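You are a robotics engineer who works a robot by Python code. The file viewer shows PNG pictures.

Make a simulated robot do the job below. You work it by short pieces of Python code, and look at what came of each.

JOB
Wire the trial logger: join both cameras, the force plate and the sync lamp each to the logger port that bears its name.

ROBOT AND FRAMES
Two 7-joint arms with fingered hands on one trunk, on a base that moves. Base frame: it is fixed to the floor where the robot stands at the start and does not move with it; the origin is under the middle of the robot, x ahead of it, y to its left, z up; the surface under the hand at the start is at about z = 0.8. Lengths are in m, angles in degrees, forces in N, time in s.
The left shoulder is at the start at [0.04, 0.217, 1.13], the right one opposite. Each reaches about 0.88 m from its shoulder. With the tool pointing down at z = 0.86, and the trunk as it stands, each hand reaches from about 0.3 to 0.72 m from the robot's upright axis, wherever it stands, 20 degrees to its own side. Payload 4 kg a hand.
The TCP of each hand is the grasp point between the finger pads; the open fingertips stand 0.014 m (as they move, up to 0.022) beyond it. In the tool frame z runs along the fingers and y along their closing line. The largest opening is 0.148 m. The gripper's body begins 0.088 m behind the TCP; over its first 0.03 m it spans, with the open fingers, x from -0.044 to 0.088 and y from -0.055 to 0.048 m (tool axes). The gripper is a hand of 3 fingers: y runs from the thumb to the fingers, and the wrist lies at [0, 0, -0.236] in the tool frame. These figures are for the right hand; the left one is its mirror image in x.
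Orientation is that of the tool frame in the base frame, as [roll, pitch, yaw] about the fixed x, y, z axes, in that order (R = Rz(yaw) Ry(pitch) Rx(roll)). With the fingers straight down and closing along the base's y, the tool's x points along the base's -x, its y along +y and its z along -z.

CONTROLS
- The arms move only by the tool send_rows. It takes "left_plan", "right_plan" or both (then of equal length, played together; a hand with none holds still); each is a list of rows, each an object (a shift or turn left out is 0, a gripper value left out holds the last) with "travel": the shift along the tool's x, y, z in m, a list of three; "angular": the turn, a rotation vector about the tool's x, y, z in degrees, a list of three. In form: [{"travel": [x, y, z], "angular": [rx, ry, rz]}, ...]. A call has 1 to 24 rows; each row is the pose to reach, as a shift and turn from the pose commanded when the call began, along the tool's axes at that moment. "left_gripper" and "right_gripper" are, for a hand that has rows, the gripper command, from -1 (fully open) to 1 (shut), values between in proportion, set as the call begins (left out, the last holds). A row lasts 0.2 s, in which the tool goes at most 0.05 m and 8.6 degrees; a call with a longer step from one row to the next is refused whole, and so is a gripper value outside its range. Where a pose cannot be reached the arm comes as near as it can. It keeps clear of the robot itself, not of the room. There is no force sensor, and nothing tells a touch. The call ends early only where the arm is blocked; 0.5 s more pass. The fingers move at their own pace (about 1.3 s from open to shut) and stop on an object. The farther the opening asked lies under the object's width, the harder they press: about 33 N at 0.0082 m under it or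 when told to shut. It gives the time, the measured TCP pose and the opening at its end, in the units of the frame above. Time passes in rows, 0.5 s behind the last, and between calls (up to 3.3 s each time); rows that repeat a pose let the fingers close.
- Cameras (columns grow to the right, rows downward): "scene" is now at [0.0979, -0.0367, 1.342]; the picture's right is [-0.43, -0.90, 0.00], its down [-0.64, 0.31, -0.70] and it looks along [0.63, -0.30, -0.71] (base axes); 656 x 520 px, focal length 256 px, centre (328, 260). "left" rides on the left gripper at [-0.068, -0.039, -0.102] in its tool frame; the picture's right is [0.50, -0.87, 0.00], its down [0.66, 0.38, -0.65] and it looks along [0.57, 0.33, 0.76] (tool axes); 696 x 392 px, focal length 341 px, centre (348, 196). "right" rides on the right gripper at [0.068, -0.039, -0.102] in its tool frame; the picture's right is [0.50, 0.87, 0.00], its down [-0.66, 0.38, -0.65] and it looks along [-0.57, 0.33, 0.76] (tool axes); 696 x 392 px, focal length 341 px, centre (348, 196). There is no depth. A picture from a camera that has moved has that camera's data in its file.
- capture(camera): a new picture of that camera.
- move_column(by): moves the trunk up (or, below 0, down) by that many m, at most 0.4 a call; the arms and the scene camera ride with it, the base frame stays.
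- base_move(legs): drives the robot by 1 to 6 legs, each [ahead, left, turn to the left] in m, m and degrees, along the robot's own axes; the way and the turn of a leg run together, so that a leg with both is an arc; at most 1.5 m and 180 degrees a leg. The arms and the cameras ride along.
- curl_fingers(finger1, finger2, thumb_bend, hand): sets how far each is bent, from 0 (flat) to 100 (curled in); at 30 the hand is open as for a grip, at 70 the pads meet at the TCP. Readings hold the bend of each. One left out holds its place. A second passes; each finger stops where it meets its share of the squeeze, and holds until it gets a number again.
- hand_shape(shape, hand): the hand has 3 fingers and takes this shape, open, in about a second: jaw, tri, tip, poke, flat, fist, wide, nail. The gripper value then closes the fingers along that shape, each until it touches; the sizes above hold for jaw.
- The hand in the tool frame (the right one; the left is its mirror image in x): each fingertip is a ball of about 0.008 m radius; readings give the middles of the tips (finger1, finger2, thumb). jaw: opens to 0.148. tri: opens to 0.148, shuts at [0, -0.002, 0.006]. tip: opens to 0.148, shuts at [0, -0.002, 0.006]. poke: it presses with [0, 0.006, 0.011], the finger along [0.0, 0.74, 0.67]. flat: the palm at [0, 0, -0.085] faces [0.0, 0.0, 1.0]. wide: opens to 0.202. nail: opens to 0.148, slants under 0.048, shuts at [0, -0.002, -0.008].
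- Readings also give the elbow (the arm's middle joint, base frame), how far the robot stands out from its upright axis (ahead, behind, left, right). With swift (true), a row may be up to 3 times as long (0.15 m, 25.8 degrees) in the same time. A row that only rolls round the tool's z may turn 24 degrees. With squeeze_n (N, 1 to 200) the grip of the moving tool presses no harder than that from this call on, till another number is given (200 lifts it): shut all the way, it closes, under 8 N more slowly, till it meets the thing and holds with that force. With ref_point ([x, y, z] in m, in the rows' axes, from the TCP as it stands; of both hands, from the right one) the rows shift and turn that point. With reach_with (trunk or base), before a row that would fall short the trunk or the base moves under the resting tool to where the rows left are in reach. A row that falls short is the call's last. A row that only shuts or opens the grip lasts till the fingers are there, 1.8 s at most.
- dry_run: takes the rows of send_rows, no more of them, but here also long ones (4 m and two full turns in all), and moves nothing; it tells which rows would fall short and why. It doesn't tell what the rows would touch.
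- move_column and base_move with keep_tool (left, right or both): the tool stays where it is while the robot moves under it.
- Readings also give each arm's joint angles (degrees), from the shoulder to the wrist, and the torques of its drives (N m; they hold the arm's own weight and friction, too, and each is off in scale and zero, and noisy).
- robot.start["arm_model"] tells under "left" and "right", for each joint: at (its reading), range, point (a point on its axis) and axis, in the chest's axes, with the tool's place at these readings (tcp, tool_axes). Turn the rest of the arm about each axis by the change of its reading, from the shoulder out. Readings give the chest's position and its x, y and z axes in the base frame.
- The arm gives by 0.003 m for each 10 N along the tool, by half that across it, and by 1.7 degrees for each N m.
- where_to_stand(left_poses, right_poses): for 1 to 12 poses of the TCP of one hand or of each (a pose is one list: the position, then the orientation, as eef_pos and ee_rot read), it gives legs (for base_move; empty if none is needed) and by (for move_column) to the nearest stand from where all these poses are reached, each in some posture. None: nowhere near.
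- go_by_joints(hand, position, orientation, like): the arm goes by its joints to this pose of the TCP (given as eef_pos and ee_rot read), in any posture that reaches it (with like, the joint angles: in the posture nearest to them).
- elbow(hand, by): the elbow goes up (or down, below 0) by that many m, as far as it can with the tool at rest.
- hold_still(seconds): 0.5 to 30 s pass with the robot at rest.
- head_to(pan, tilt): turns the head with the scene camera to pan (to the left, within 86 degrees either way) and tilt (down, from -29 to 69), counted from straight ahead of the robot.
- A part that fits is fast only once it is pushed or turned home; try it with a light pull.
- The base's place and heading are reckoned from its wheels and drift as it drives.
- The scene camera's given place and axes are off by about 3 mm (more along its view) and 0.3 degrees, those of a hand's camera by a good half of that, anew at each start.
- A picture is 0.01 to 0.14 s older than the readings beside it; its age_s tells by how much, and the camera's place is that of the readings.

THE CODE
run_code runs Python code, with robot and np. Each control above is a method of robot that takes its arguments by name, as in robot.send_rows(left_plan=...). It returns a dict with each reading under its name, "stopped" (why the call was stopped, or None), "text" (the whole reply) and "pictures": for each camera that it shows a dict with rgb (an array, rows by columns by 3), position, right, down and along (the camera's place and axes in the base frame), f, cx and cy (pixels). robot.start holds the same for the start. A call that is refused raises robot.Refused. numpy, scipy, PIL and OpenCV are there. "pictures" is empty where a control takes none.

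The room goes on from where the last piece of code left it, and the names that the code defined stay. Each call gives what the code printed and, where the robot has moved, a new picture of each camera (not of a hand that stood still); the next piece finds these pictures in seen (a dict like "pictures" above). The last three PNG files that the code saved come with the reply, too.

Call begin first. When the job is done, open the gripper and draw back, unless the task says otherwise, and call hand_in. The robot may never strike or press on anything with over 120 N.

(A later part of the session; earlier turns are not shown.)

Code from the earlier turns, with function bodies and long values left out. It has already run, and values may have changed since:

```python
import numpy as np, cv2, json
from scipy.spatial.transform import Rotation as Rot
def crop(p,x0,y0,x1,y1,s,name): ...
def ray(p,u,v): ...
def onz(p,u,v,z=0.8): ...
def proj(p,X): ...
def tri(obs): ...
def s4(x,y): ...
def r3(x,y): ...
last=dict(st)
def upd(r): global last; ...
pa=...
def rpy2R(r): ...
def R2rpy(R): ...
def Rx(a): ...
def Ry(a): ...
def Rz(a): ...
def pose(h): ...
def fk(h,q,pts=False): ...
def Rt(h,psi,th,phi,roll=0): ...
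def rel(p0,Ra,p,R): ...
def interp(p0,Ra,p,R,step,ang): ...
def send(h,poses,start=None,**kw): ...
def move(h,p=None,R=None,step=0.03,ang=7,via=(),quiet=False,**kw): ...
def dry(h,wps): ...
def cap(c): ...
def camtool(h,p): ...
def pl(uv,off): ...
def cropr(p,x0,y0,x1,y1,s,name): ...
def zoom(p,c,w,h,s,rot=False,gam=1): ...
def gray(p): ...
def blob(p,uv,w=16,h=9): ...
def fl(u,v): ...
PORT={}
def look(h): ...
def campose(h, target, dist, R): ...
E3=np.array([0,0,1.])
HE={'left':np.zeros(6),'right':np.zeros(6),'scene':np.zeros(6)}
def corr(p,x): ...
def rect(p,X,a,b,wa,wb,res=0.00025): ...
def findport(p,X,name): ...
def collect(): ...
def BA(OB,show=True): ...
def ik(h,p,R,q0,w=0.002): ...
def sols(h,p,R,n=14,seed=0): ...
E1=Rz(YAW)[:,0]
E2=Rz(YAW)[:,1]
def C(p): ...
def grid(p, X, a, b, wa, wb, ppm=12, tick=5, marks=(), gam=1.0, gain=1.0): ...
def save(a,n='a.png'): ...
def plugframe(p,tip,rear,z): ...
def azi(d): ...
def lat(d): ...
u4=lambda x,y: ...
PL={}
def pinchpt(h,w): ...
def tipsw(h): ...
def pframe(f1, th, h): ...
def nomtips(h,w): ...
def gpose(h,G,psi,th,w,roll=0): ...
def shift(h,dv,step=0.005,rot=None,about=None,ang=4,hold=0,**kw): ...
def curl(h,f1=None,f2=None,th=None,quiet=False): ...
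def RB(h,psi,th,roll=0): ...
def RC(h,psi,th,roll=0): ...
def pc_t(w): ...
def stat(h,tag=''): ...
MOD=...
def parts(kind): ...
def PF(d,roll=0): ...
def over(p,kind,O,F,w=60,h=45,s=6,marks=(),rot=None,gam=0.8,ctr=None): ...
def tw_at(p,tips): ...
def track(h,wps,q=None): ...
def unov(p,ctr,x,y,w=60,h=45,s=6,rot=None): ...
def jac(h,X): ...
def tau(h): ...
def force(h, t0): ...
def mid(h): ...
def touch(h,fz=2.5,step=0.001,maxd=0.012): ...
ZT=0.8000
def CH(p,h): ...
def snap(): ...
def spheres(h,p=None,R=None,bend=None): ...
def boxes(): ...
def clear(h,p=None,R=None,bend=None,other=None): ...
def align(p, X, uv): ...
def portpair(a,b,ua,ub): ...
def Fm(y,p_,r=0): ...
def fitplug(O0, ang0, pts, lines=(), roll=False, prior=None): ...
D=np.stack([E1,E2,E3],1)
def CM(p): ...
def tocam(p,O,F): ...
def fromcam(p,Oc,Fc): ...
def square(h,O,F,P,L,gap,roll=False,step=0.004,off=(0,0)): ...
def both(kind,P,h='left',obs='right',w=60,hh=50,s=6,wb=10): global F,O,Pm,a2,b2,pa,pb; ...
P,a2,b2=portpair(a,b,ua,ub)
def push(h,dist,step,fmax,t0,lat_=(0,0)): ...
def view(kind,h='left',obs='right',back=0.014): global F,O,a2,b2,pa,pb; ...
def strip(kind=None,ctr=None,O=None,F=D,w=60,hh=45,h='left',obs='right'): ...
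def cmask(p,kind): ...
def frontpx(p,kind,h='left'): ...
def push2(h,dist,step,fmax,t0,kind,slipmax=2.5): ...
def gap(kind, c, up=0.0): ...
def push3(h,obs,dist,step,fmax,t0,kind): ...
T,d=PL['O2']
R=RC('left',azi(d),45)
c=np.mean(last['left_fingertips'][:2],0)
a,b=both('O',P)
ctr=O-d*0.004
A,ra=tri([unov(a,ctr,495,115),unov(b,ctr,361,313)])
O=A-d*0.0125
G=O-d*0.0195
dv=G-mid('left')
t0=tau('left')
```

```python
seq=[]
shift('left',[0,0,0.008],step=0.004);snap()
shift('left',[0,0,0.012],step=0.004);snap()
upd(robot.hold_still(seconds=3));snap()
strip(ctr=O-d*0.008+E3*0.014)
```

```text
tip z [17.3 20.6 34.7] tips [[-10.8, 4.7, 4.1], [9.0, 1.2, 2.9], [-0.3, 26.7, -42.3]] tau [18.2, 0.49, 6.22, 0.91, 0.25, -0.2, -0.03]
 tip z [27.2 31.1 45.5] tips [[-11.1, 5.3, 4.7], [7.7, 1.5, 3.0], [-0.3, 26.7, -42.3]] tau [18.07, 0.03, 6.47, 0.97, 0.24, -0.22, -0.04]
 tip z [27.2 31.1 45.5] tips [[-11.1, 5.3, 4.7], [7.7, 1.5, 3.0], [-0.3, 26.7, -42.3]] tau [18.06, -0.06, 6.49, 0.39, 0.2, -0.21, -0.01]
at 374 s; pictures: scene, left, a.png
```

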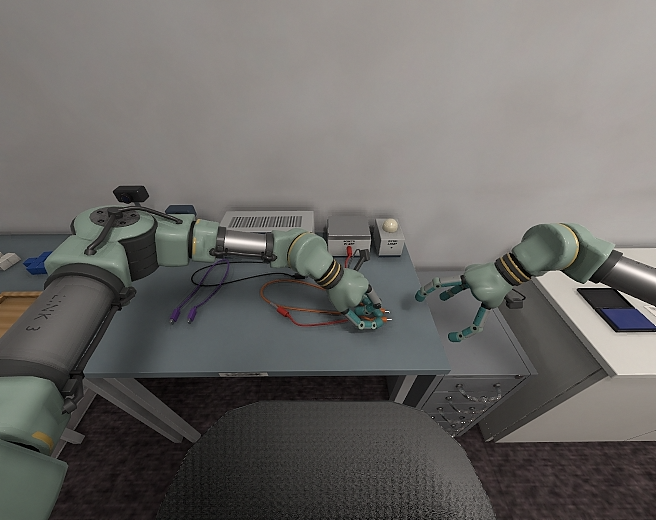

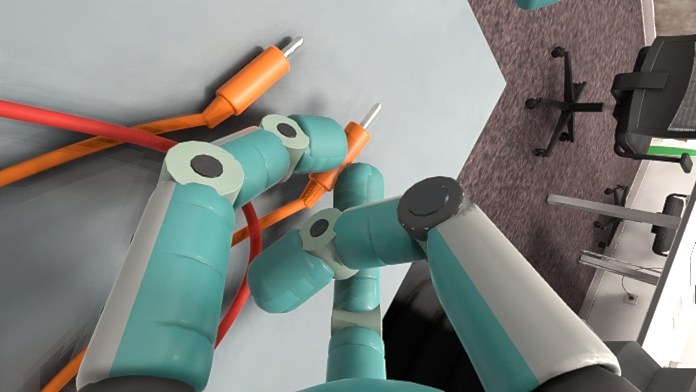

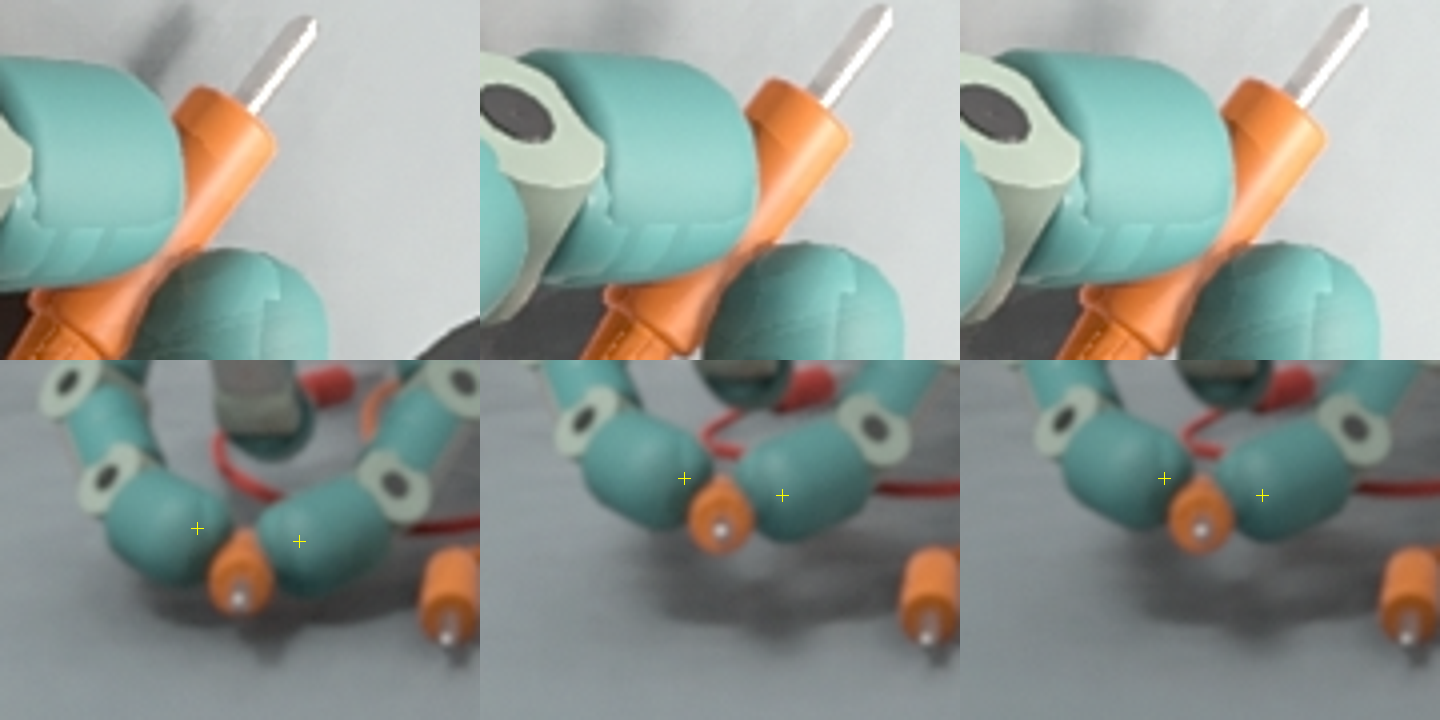

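```python
c=np.mean(last['left_fingertips'][:2],0)
P=PORT['SL'].copy()
R=RC('left',0,40);G=P-E1*0.05+E3*0.007
q=track('left',[('now',*pose('left')),('mid',np.array([0.52,-0.55,0.855])-RC('left',-50,43)@c,RC('left',-50,43)),('pre',G-R@c,R),('in',G+E1*0.033-R@c,R)])
Ro=Rt('right',72,35,178);po=P-0.06*E1-0.105*E2+[0,0,0.012]
track('right',[('obs',po,Ro)])
print(clear('right',po,Ro,other=spheres('left',G+E1*0.033-R@c,R)))
dry('left',[(np.array([0.52,-0.55,0.855])-RC('left',-50,43)@c,RC('left',-50,43)),(G-R@c,R),(G+E1*0.033-R@c,R)])
```

```text
now [ 75.  18. -87.  94. -97.  59. -51.] err 0.0 margin 41 elbow [ 0.4055 -0.0604  1.0122] wrist [ 0.4791 -0.3297  1.0015]
mid [  89.    5. -102.   94. -143.   56.   42.] err 0.0 margin 21 elbow [ 0.4199 -0.1462  1.0918] wrist [ 0.4267 -0.4191  1.0325]
pre [  90.  -23. -110.   48. -139.   78.   62.] err 0.0 margin 0 elbow [ 0.3624 -0.3131  1.0972] wrist [ 0.4608 -0.5667  1.0338]
in [  82.  -23.  -90.   39. -158.   81.   48.] err 0.087 margin 0 elbow [ 0.3577 -0.3146  1.0578] wrist [ 0.4894 -0.5598  1.0334]
obs [ 80.  46. -81.  59. -89.  84.  32.] err 0.0 margin 57 elbow [ 0.2604 -0.8108  1.0618] wrist [ 0.5392 -0.8066  1.0462]
{'desk': 16, 'SL': 42, 'other': 7}
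left hand would fall short: row 3 (row 3: joint 2 at its end (1 is at the shoulder); short by 0.007 m and 0.0 degrees; no clear posture reaches the last pose from here; it does with the base 0.1 m ahead and 0.0 to the left; it does with the tool turned by [-9.0, -10.0, -7.0] degrees about the base axes; with reach_with the robot looks for a place from which the rows are in reach)
left fingertips at the last pose, as now bent (base frame): [[0.644, -0.571, 0.847], [0.643, -0.59, 0.851], [0.596, -0.577, 0.869]]
at 374 s; pictures: scene
```

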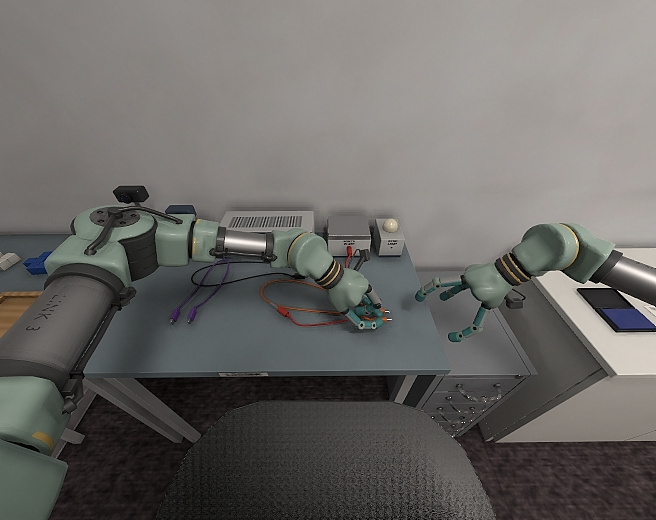

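```python
shift('right',[0,0,0.06],step=0.02)
shift('left',[0,0,0.012],step=0.004)
r=upd(robot.base_move(legs=[[0.0,-0.10,0]],keep_tool='left'));print(last['robot x, y, heading']);stat('left')
R=RC('left',0,48);G=P-E1*0.058+E3*0.007
Rm=RC('left',-50,45)
r=move('left',G-R@c,R,via=[(np.array([0.51,-0.55,0.85])-Rm@c,Rm)],step=0.01,ang=4);stat('left')
po=P-0.065*E1-0.115*E2+[0,0,0.012]
r=move('right',po,Ro,via=[(po-E2*0.04+E3*0.05,Ro)],step=0.02)
a,b=both('O',P);ctr=P-E1*0.025;kw=dict(w=70,h=60,s=5)
save(np.hstack([over(a,None,P,D,marks=[P],ctr=ctr,**kw),over(b,None,P,D,marks=[P],ctr=ctr,**kw)]))
```

```text
[-0.0174, -0.424, -5.7]
 tip z [40.3 44.2 58.6] tips [[-11.1, 5.3, 4.7], [7.7, 1.5, 3.0], [-0.3, 26.7, -42.3]] tau [17.34, 0.52, 6.29, 0.66, 0.34, -0.12, -0.08]
left at [ 0.6012 -0.5785  0.8522] err mm [-1.7  1.  -1. ] deg [-0.4 -0.1  0.1] q [94.2, -4.7, -114.4, 82.9, -158.6, 84.3, 81.9]
 tip z [45.5 52.  59.9] tips [[-8.2, 5.0, 4.4], [3.6, -0.6, 1.0], [-0.2, 26.5, -41.0]] tau [18.43, 1.17, 4.95, -0.52, -0.77, 0.0, -0.01]
right at [ 0.5865 -0.6929  0.8499] err mm [ 0.1 -1.1 -3.2] deg [-0.1  0.1 -0.1] q [78.2, 42.5, -79.3, 71.5, -94.9, 77.4, 49.9]
at 390 s; pictures: scene, right, left, a.png
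```

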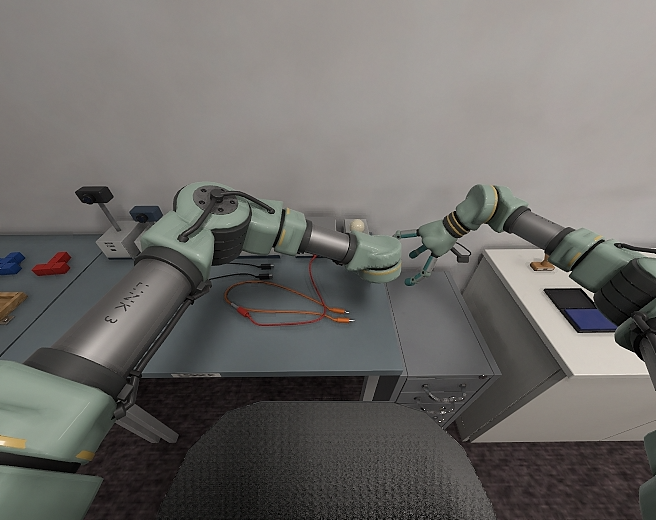

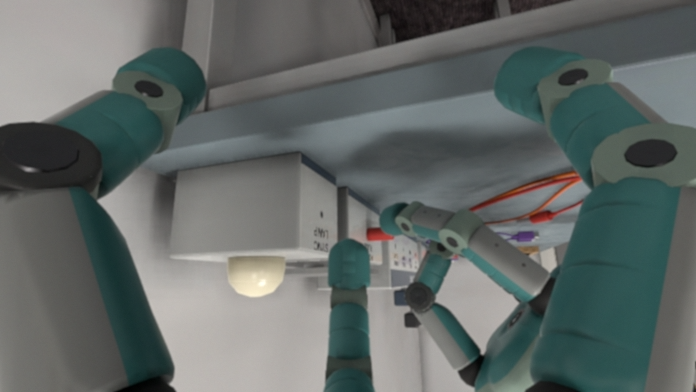

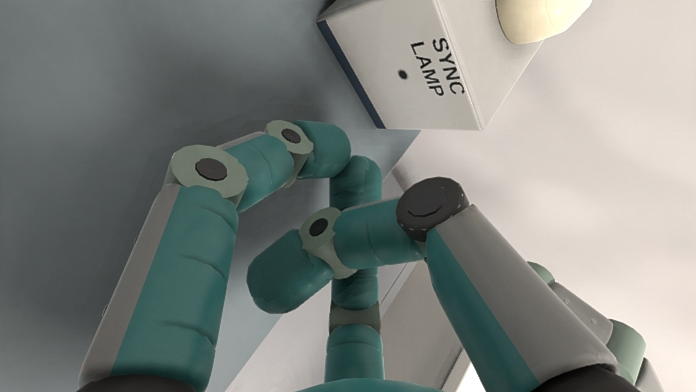

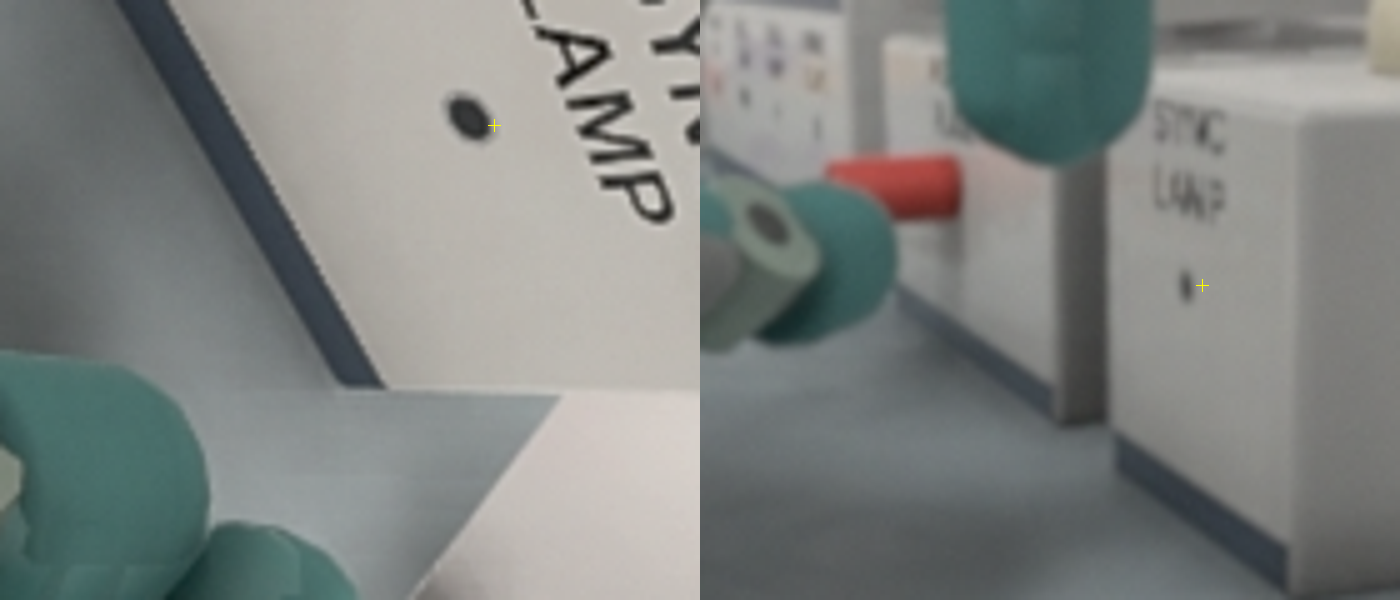

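```python
Ps,a2,b2=portpair(a,b,blob(pa,(403,74),8,8),blob(pb,(321,215),5,7));PORT['SL']=Ps.copy()
sc=corr(seen['scene'],HE['scene'])
T=onz(sc,354.5,321.5,0.806);Bk=onz(sc,333,320,0.806);d=(T-Bk)/np.linalg.norm(T-Bk);print(T,azi(d))
shift('right',-E2*0.03+E3*0.04,step=0.02)
r=move('right',[0.43,-0.66,0.87],Rt('right',82,35,178),step=0.02)
shift('left',-E1*0.02+E3*0.03,step=0.01)
curl('left',62,62,None)
c=np.mean(last['left_fingertips'][:2],0)
R=RC('left',-100,38);G=T-d*0.06;G[2]=0.84
r=move('left',G-R@c,R,via=[(np.array([0.51,-0.52,0.88]),RC('left',-50,43))],step=0.02)
r=move('right',[0.425,-0.635,0.85],Rt('right',82,35,178),step=0.02)
a,b=both('O',P);O=T-d*0.0135
save(np.hstack([over(a,'O',O,PF(d)),over(b,'O',O,PF(d),marks=tipsw('left')[:2])]))
```

```text
port [ 0.6597 -0.5807  0.8406] [array([ 0.2, -0.1]), array([ 0.1, -0.1])]
[ 0.4344 -0.5325  0.806 ] -95.4507577277067
right at [ 0.4287 -0.6615  0.8712] err mm [-1.3 -1.5  1.2] deg [-0.1 -0.3 -0.1] q [75.2, 59.9, -77.6, 110.7, -98.0, 74.1, 64.0]
bend [62.0, 62.0, 100.0] tips [[-19.2, 11.1, 6.4], [19.5, 11.3, 5.3], [0.2, 27.9, -41.0]]
left at [ 0.4443 -0.4793  0.8511] err mm [ 0.1 -0.7 -0.4] deg [ 0.2  0.  -0.2] q [98.7, 28.3, -115.3, 101.5, -68.5, 43.3, -58.7]
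right at [ 0.4254 -0.6346  0.8504] err mm [0.4 0.4 0.4] deg [-0.   0.2 -0.1] q [74.1, 57.4, -79.9, 112.5, -100.4, 70.3, 69.5]
at 402 s; pictures: scene, right, left, a.png
```

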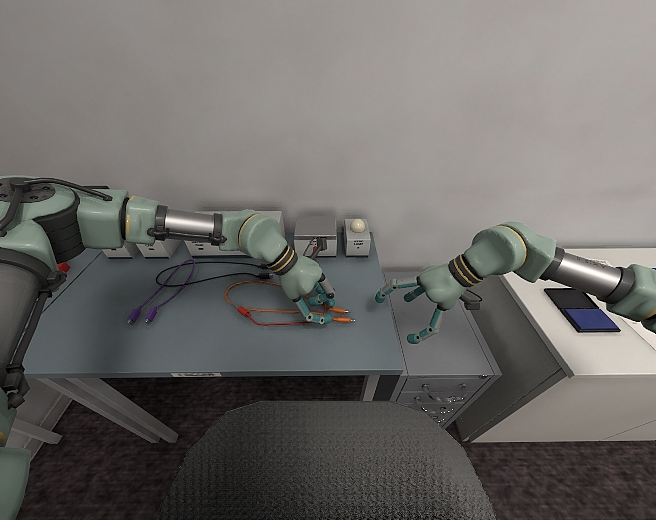

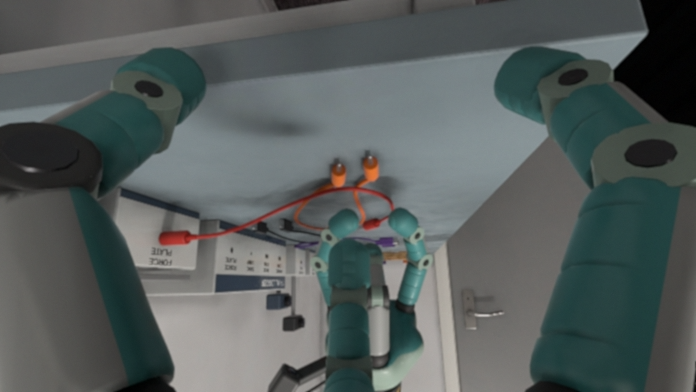

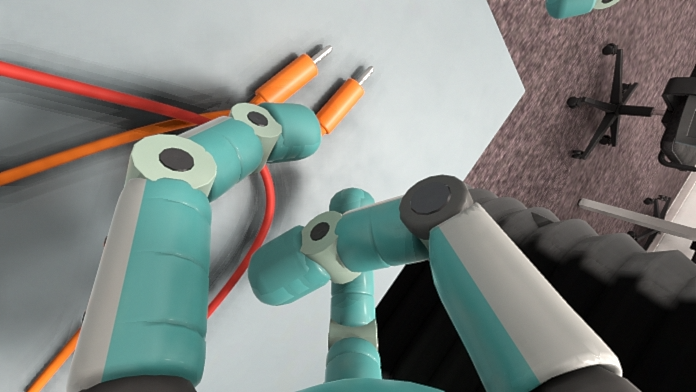

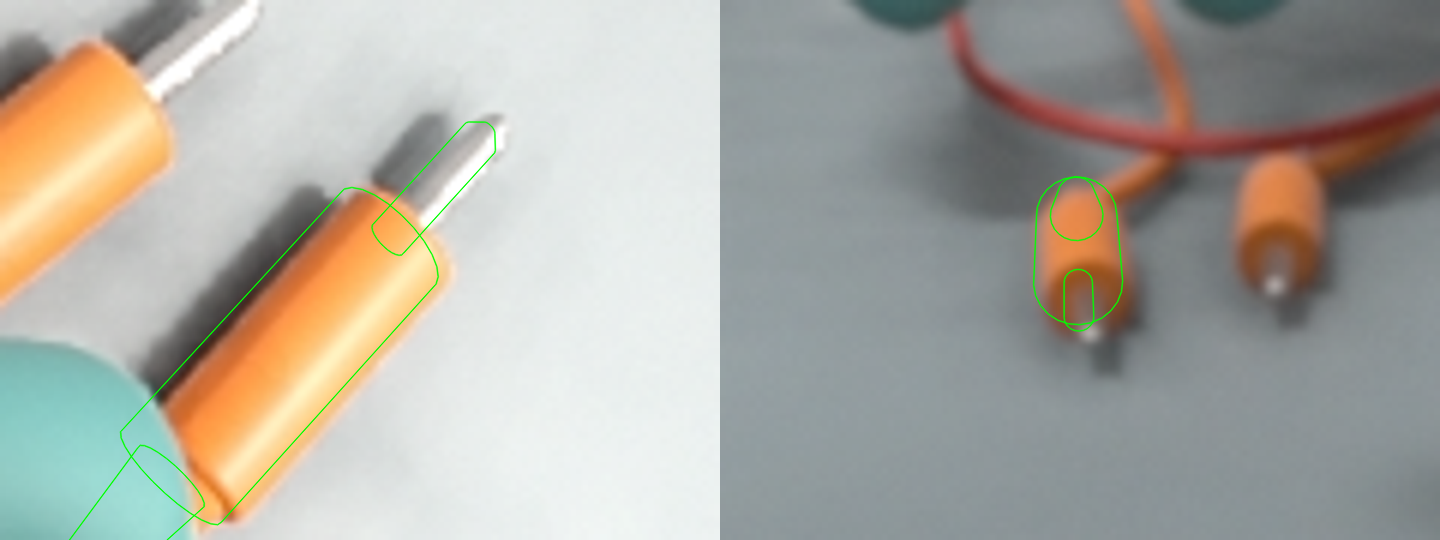

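```python
ctr=O-d*0.004
A,ra=tri([unov(a,ctr,493,128),unov(b,ctr,369,332)]);print(A,ra,(A-O)@PF(d)*1e3)
O=A-d*0.0125;O[2]=0.8062
shift('right',-E2*0.035,step=0.02)
curl('left',69,69,None)
G=O-d*0.013;dv=G-mid('left');dv[2]=O[2]+0.017-mid('left')[2]
shift('left',dv,step=0.006);t0=tau('left')
for i in range(8):
    shift('left',[0,0,-0.002]);F_=force('left',t0);print(np.round((tipsw('left')[:2,2]-O[2])*1e3,1),np.round(F_,1))
    if F_[2]>2.5:break
seq=[];snap()
shift('left',d*0.02-lat(d)*0.003,step=0.004);print(np.round(force('left',t0),1));snap()
shift('left',d*0.02-lat(d)*0.003,step=0.004);print(np.round(force('left',t0),1));snap()
strip(ctr=O+d*0.01,w=80,hh=60)
```

```text
[ 0.4346 -0.5334  0.8052] [array([-1. , -1.4]), array([1.2, 0.4])] [14.3002  0.3057 -0.8257]
bend [69.0, 69.0, 100.0] tips [[-9.8, 4.6, 5.6], [9.3, 5.1, 5.7], [-0.1, 28.3, -40.5]]
[14.5 14.2] [ 0.3 -0.2 -0. ]
[13.5 13.2] [ 0.4 -0.4 -0.4]
[12.6 12.3] [ 0.3 -0.2  0.2]
[10.   9.7] [ 0.8 -1.4  0.2]
[7.7 8. ] [-0.4 -0.2  1.4]
[6.6 7.1] [-1.2 -0.6  3.4]
 tip z [12.8 13.3 35.6] tips [[-8.9, 4.0, 6.3], [8.9, 4.0, 5.8], [0.6, 28.2, -41.1]] tau [16.69, 0.08, 4.39, -0.6, -0.19, -0.17, -0.05]
[0.8 0.4 3.6]
 tip z [11.7 11.2 35.5] tips [[-8.9, 4.0, 6.3], [9.9, 4.3, 6.7], [0.1, 26.8, -41.4]] tau [16.33, -1.23, 4.46, 0.6, 0.04, 0.03, -0.01]
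[-0.4 -0.1  3.2]
 tip z [12.1 11.7 35.4] tips [[-8.4, 6.2, 5.9], [10.6, 5.6, 6.9], [0.0, 27.6, -40.1]] tau [17.2, -0.7, 4.39, -0.06, -0.03, -0.14, 0.04]
at 414 s; pictures: scene, right, left, a.png
```

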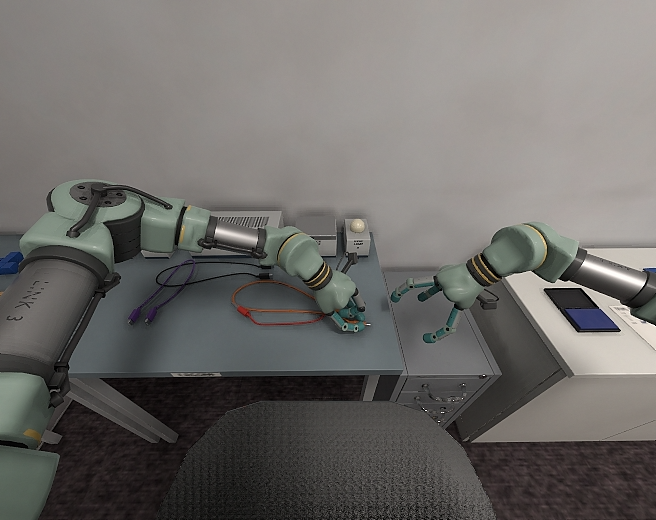

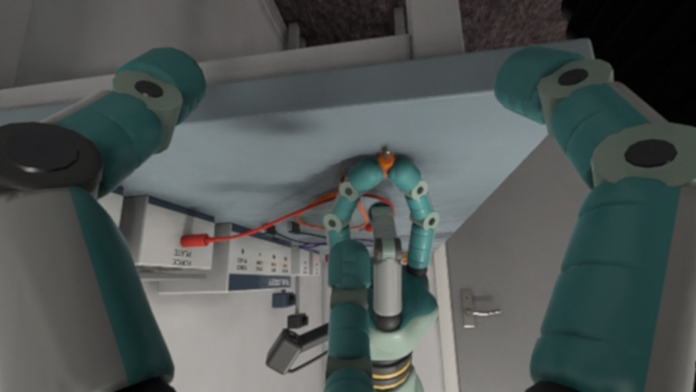

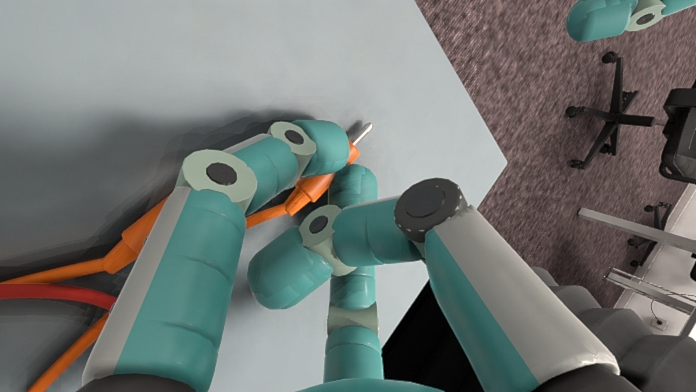

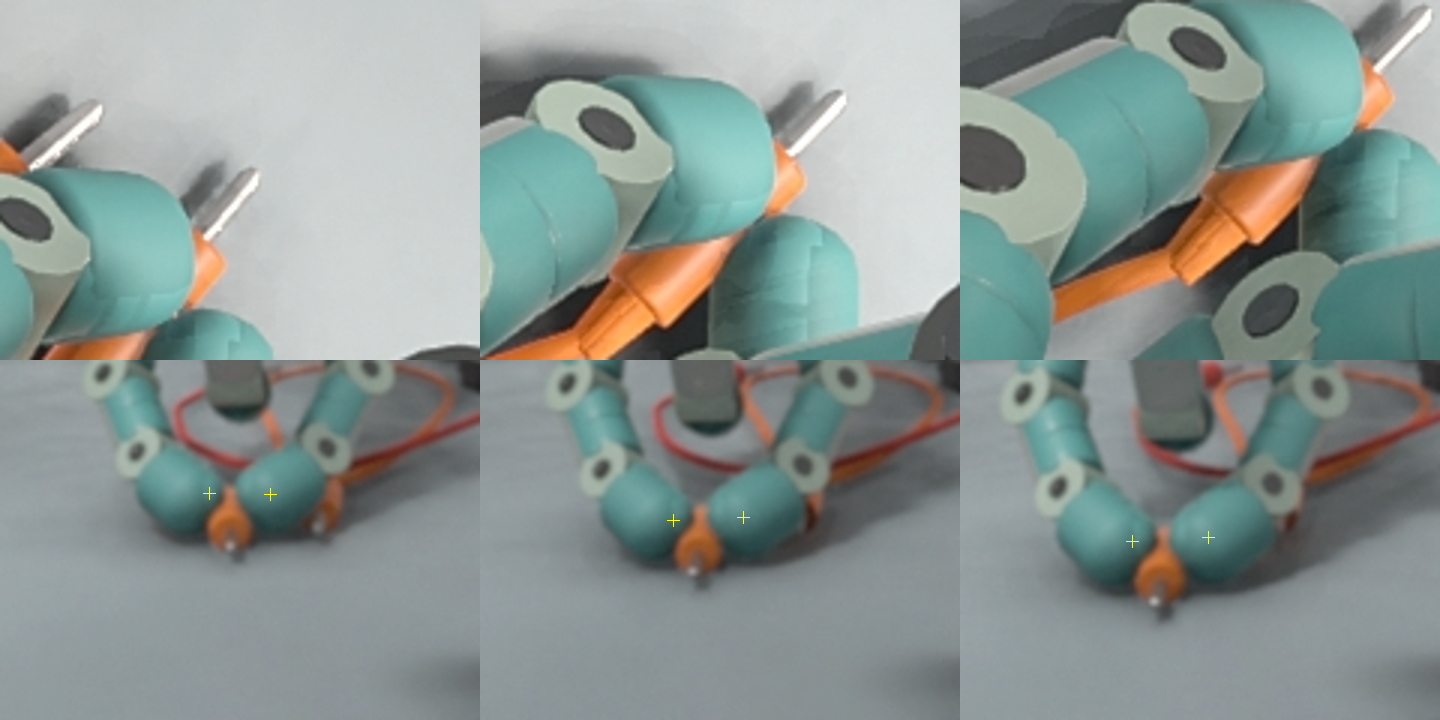

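```python
shift('left',[0,0,0.006]);curl('left',65,65,None)
a,b=both('O',P)
O=O+d*0.038-lat(d)*0.006
save(np.hstack([over(a,'O',O,PF(d)),over(b,'O',O,PF(d),marks=tipsw('left')[:2])]));print((mid('left')-O)@PF(d)*1e3)
```

```text
bend [65.0, 65.0, 99.0] tips [[-14.8, 9.4, 5.6], [15.2, 9.5, 5.0], [0.3, 28.2, -37.1]]
[-14.9613   0.0527   7.9276]
at 417 s; pictures: scene, left, a.png
```

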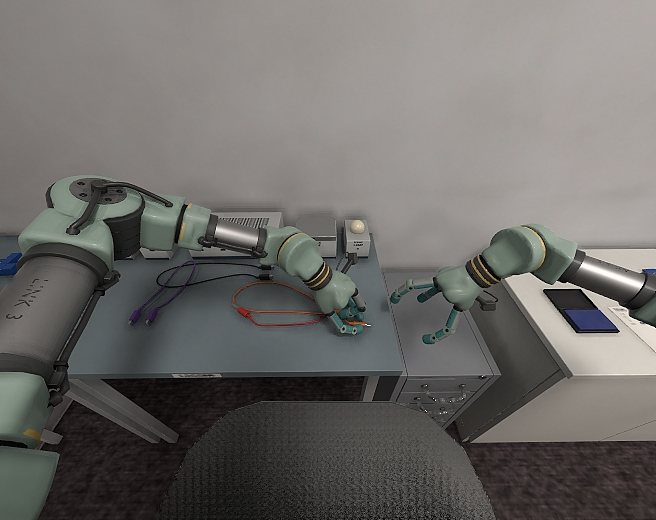

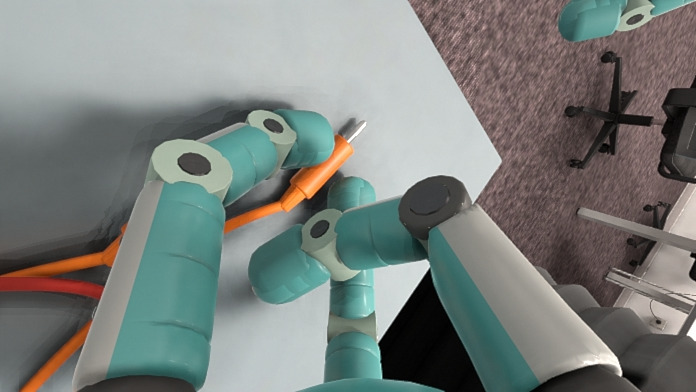

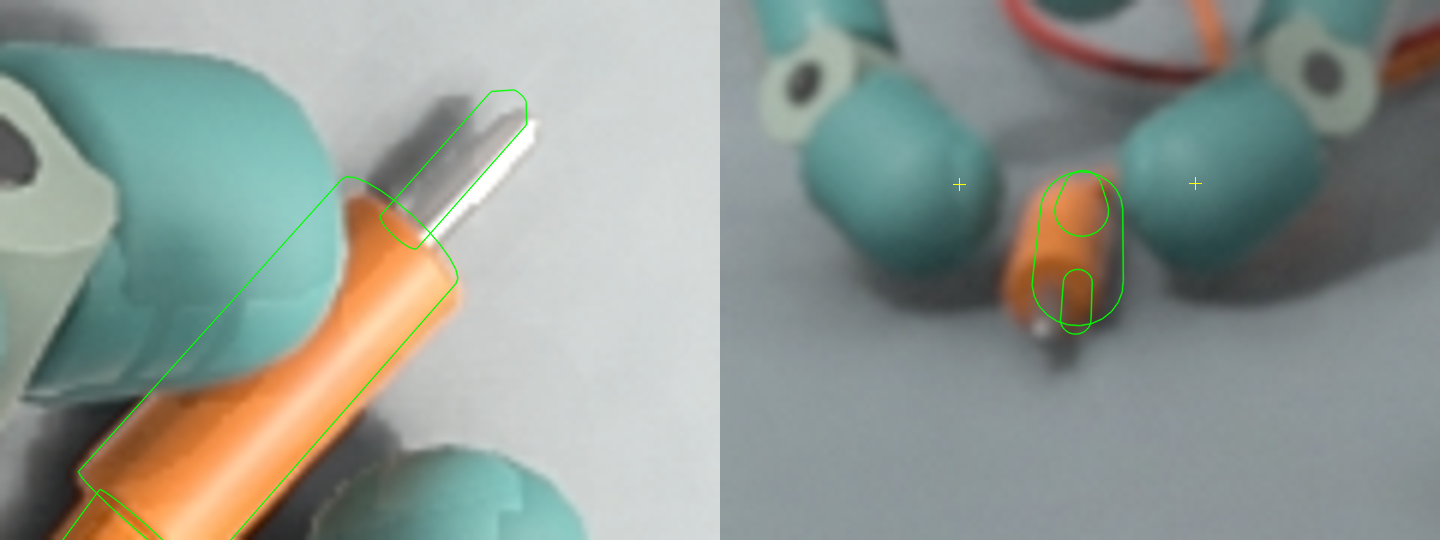

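```python
O=O-d*0.001-lat(d)*0.0022
G=O-d*0.019;dv=G-mid('left');dv[2]=0;t0=tau('left')
shift('left',dv+[0,0,-0.004],step=0.003,squeeze_n=7)
for i in range(5):
    F_=force('left',t0);print(np.round((tipsw('left')[:2,2]-O[2])*1e3,1),np.round(F_,1))
    if F_[2]>2.5:break
    shift('left',[0,0,-0.0015])
seq=[];snap()
curl('left',76,76,None);upd(robot.hold_still(seconds=1));snap();print(np.round(force('left',t0),1))
shift('left',[0,0,0.008],step=0.008);snap()
shift('left',[0,0,0.008],step=0.008);snap()
strip(ctr=O-d*0.008+E3*0.006,w=46,hh=46)
```

```text
[5.2 5.6] [ 0.1 -0.   0.7]
[3.  3.4] [ 0.2 -0.4 -0.7]
[2.5 3. ] [0.1 0.  1.6]
[2.5 3. ] [-0.2 -0.   3.9]
 tip z [ 8.7  9.2 32. ] tips [[-15.6, 8.8, 5.0], [13.8, 6.8, 5.8], [-0.5, 28.4, -39.7]] tau [16.18, 0.54, 4.35, 0.37, -0.12, 0.1, -0.02]
bend [67.0, 68.0, 100.0] tips [[-11.7, 7.2, 5.3], [9.8, 7.7, 5.8], [-0.1, 27.7, -37.9]]
 tip z [ 9.6  8.9 32.1] tips [[-11.7, 7.2, 5.3], [9.8, 7.7, 5.8], [0.1, 26.9, -38.4]] tau [17.02, 0.48, 4.65, -0.14, 0.03, -0.08, -0.07]
[-0.5  0.   2.7]
 tip z [15.1 17.4 39.5] tips [[-12.3, 8.1, 5.8], [10.3, 6.2, 4.5], [0.4, 27.6, -40.0]] tau [18.13, 0.64, 6.15, -0.07, 0.19, -0.13, -0.06]
 tip z [22.4 24.5 46.9] tips [[-12.3, 8.1, 5.8], [10.3, 6.2, 4.5], [-0.1, 27.3, -40.0]] tau [18.7, 0.49, 6.18, 0.05, 0.21, -0.14, -0.06]
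at 424 s; pictures: scene, left, a.png
```

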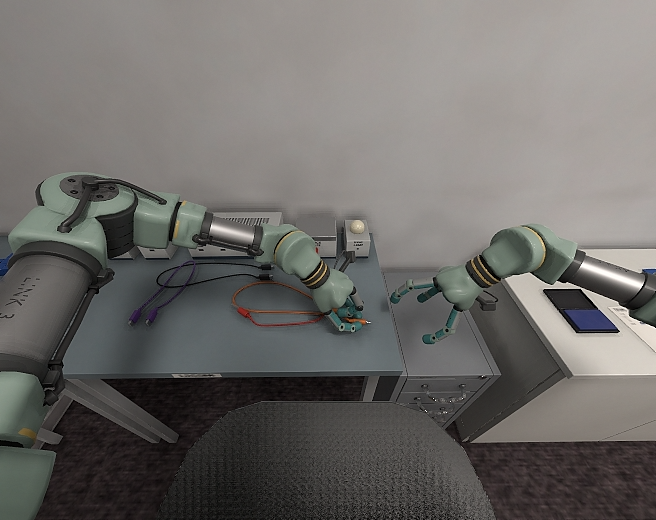

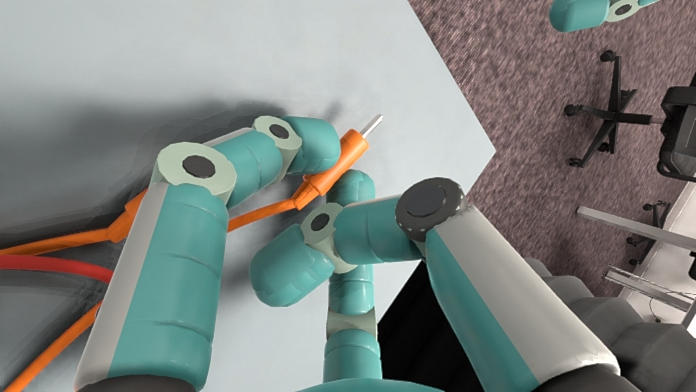

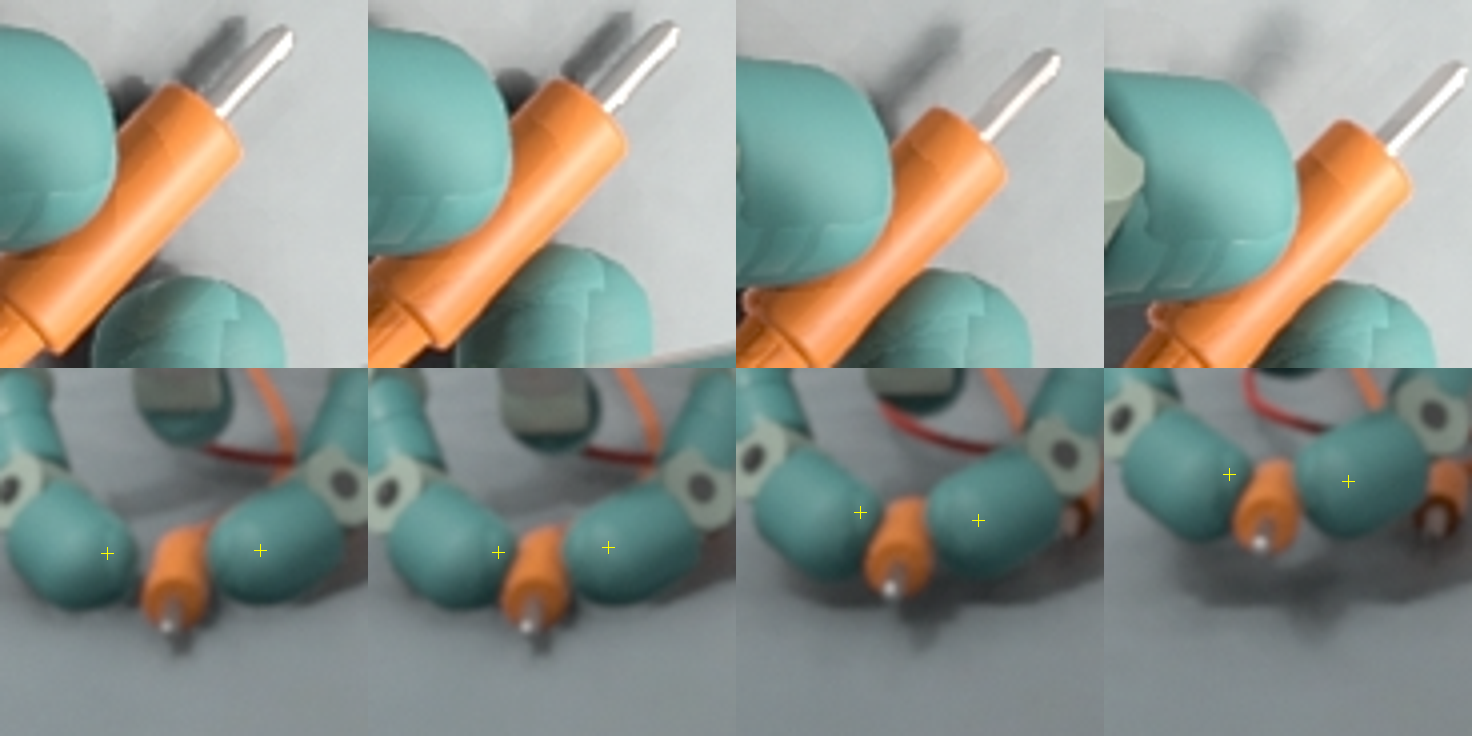

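```python
P=PORT['SL'].copy()
po=P-0.07*E1-0.125*E2+[0,0,0.012]
r=move('right',po,Ro,via=[(pose('right')[0]-E2*0.04+E3*0.04,pose('right')[1]),(po-E2*0.03+E3*0.03,Ro)],step=0.02)
def sig(p,kind,box=(325,120,385,175)):
    m=cmask(p,kind)[box[1]:box[3],box[0]:box[2]];vv,uu=np.nonzero(m)
    return np.array([uu.mean(),vv.mean(),len(uu)]) if len(uu) else np.zeros(3)
def carry(h,kind,wps,tol=2.5,step=0.008,ang=4,box=(325,120,385,175)):
    s0=sig(cap(h),kind,box);c=np.mean(last[h+'_fingertips'][:2],0)
    for G,R in wps:
        move(h,np.array(G)-R@c,R,step=step,ang=ang,quiet=True);s=sig(cap(h),kind,box)
        print('  at',np.round(mid(h),3),'sig',np.round(s-s0,1),'open %.1f'%(1e3*np.linalg.norm(np.diff(last[h+'_fingertips'][:2],axis=0))))
        if np.abs(s-s0)[:2].max()>tol or last.get('stopped'): return False
    return True
m0=mid('left');G1=P-E1*0.052+E3*0.003
wps=[(m0+(G1-m0)*t,RC('left',-100*(1-t),38)) for t in np.linspace(0,1,7)[1:]]
print(carry('left','O',wps))
a,b=both('O',P);ctr=P-E1*0.025;kw=dict(w=70,h=60,s=5)
save(np.hstack([over(a,None,P,D,marks=[P],ctr=ctr,**kw),over(b,None,P,D,marks=[P],ctr=ctr,**kw)]))
```

```text
right at [ 0.5816 -0.6973  0.8495] err mm [ 2.7  1.7 -3.1] deg [0.3 0.2 0.5] q [77.1, 43.5, -78.1, 71.9, -95.0, 78.1, 48.5]
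  at [ 0.457 -0.546  0.827] sig [  0.   -0.7 -45. ] open 22.7
  at [ 0.485 -0.551  0.831] sig [  0.   -0.3 -13. ] open 22.7
  at [ 0.517 -0.559  0.832] sig [  0.6   1.  167. ] open 22.7
  at [ 0.548 -0.563  0.838] sig [  0.9   0.9 176. ] open 22.7
  at [ 0.579 -0.569  0.84 ] sig [  1.2   0.6 147. ] open 22.7
  at [ 0.609 -0.576  0.844] sig [  1.1   0.4 133. ] open 22.7
True
at 438 s; pictures: scene, right, left, a.png
```

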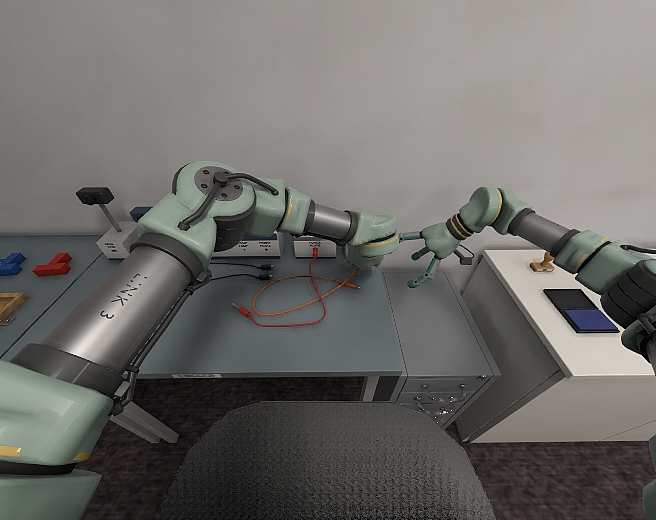

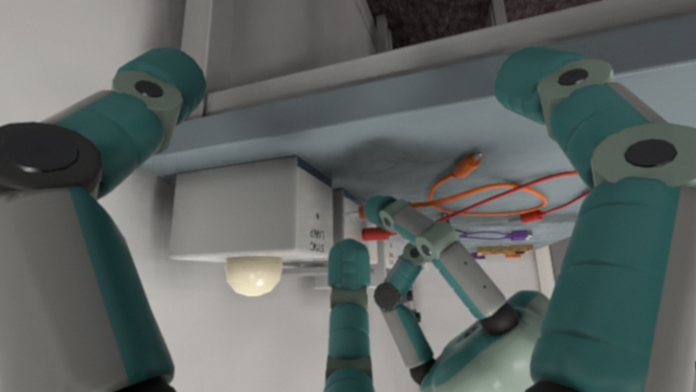

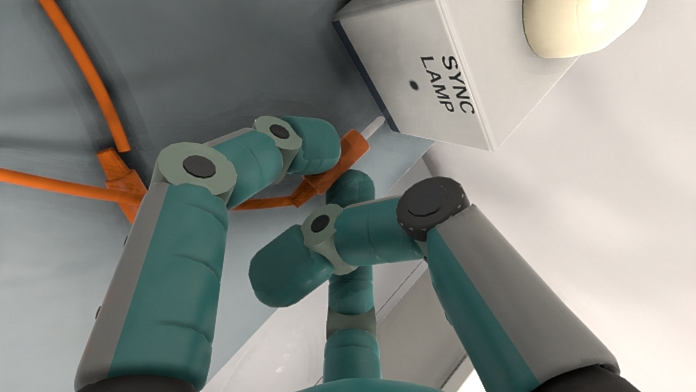

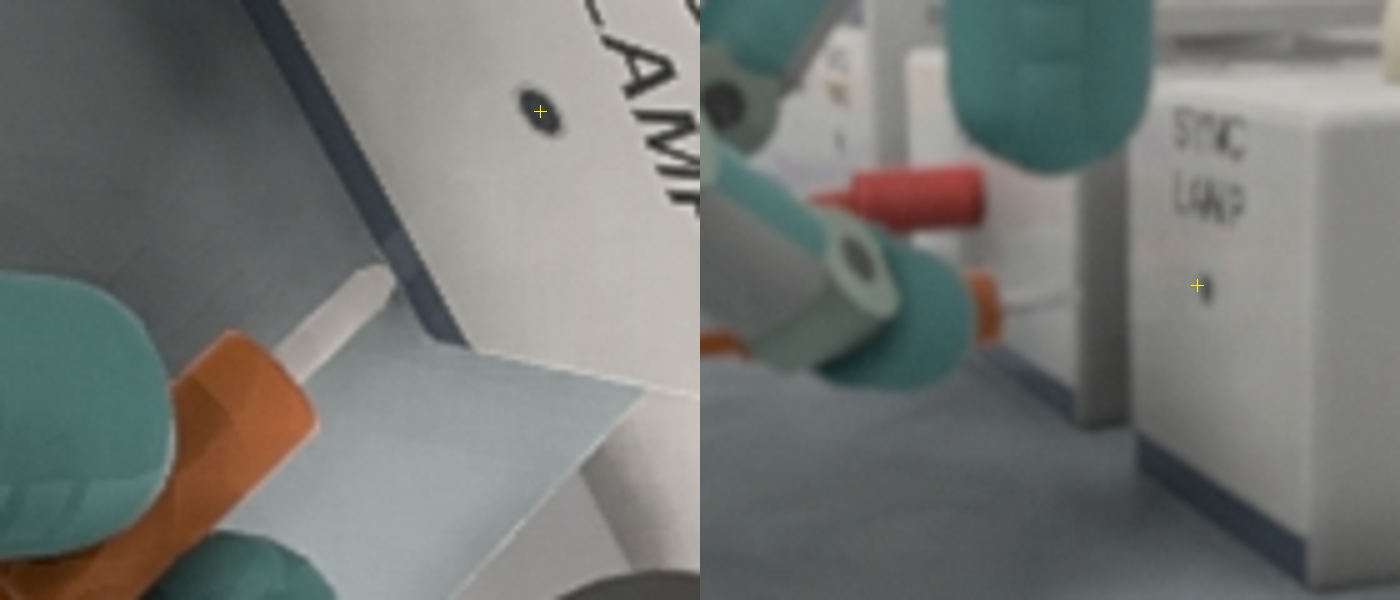

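```python
ua=blob(pa,proj(a,P),8,8);ub=blob(pb,proj(b,P),5,7)
P,a2,b2=portpair(a,b,ua,ub)
A1=unov(a,ctr,374,281,**kw)[1:];A2=unov(a,ctr,268,380,**kw)[1:];B1=unov(b,ctr,373,296,**kw)[1:];B2=unov(b,ctr,298,307,**kw)[1:]
O,F=fitplug(mid('left')+E1*0.017,np.array([0,0,0.]),[(a2,*A1,[0.012,0,0]),(b2,*B1,[0.012,0,0])],[(a2,*A2,(0,0)),(b2,*B2,(0,0))])
print('tip rel port',(O+F[:,0]*0.0135-P)@D*1e3,'pinch in plug',(mid('left')-O)@F*1e3)
def stretch(im,lo=1,hi=99.5):
    l,h_=np.percentile(im,[lo,hi]);return np.clip((im.astype(float)-l)/(h_-l)*255,0,255).astype(np.uint8)
kw=dict(w=64,h=60,s=6);kb=dict(w=36,h=36,s=10);ctr=O-F[:,0]*0.008;ctb=O+F[:,0]*0.002
save(np.hstack([over(a2,'O',O,F,marks=[P],ctr=ctr,**kw),stretch(over(b2,'O',O,F,marks=[P],ctr=ctb,**kb))]))
```

```text
port [ 0.6607 -0.5815  0.8396] [array([ 0.8, -0.2]), array([ 0.3, -0.3])]
res [ 0.2 -0.1  0.3 -0.2 -0.   0. ] yaw,pitch,roll [-0.7  2.5  0. ]
tip rel port [-21.2673   0.0937   0.8383] pinch in plug [-17.0923   0.0927   4.8816]
at 438 s; pictures: a.png
```

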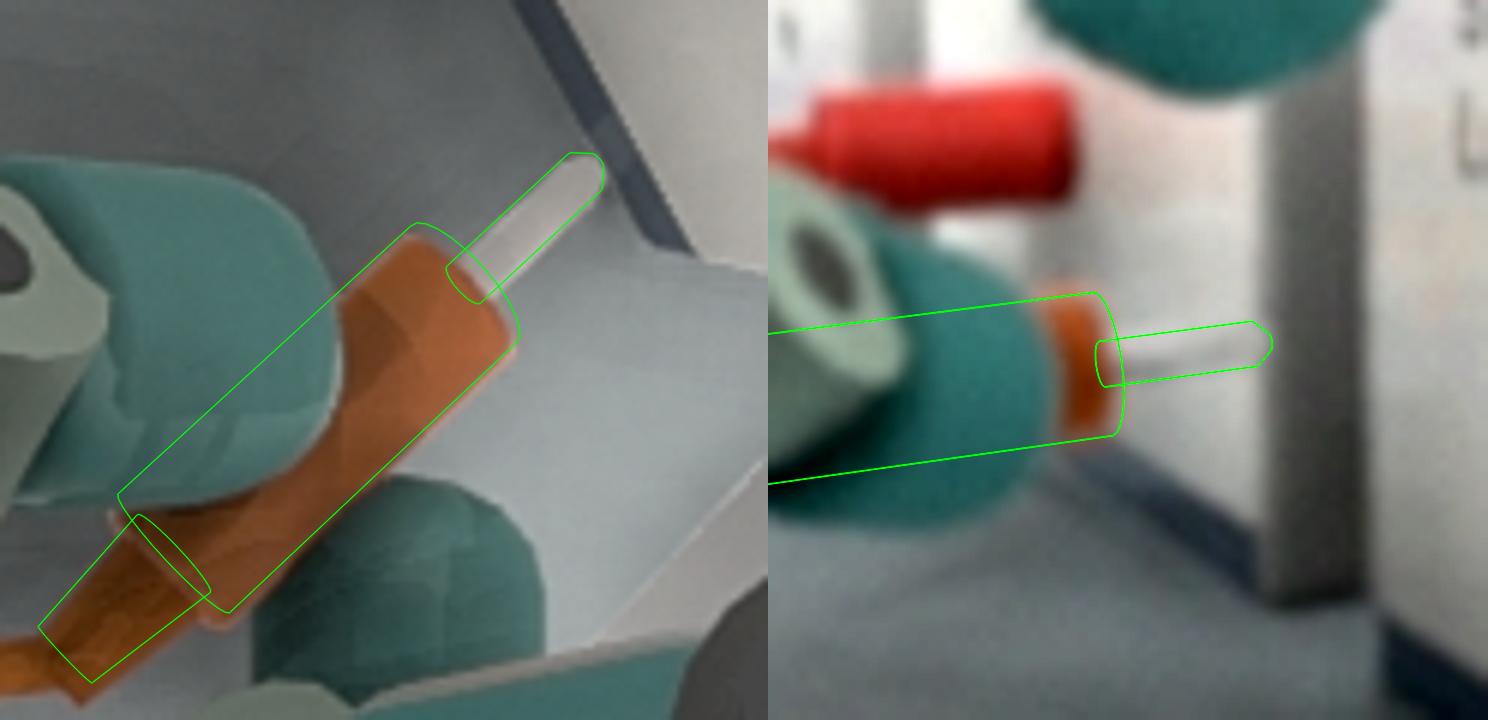

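```python
MOD['O']['L']=0.0145
A3=unov(a2,ctr,62,675,**kw)[1:]
O,F=fitplug(O,np.array([0,0,0.]),[(a2,*A1,[0.013,0,0]),(b2,*B1,[0.013,0,0])],[(a2,*A3,(0,0)),(b2,*B2,(0,0))])
HAND=tocam(a2,O,F)
square('left',O,F,P,0.0145,0.004)
def near(kind,h='left',obs='right',wa=(8,8),wb=(5,7),back=0.007):
    global pa,pb,a2,b2,O,F,P,ctr,kw,kb
    a,b=both(kind,P,h,obs)
    ua=blob(pa,proj(a,P),*wa);ub=blob(pb,proj(b,P),*wb)
    if ua is None or ub is None: print('port not found',ua,ub);a2,b2=a,b
    else: P,a2,b2=portpair(a,b,ua,ub)
    O,F=fromcam(a2,*HAND)
    print('tip rel port',np.round((O+F[:,0]*MOD[kind]['L']-P)@D*1e3,1),'rot',np.round(Rot.from_matrix(D.T@F).as_rotvec(degrees=True),1))
    kw=dict(w=45,h=40,s=8);kb=dict(w=36,h=32,s=10);ctr=P-E1*back
    save(np.hstack([over(a2,kind,O,F,marks=[P],ctr=ctr,**kw),stretch(over(b2,kind,O,F,marks=[P],ctr=ctr,**kb))]))
near('O')
```

```text
res [ 0.2 -0.1  0.3 -0.2 -0.   0. ] yaw,pitch,roll [0.2 2.2 0. ]
move [17.3 -0.1 -0.8] rot [ 0.   2.2 -0.2]
port [ 0.6601 -0.5822  0.8399] [array([ 1.2, -0.3]), array([ 0.5, -0.4])]
tip rel port [-3.7 -0.4  0.5] rot [-0.1 -0.   0.3]
at 441 s; pictures: scene, left, a.png
```

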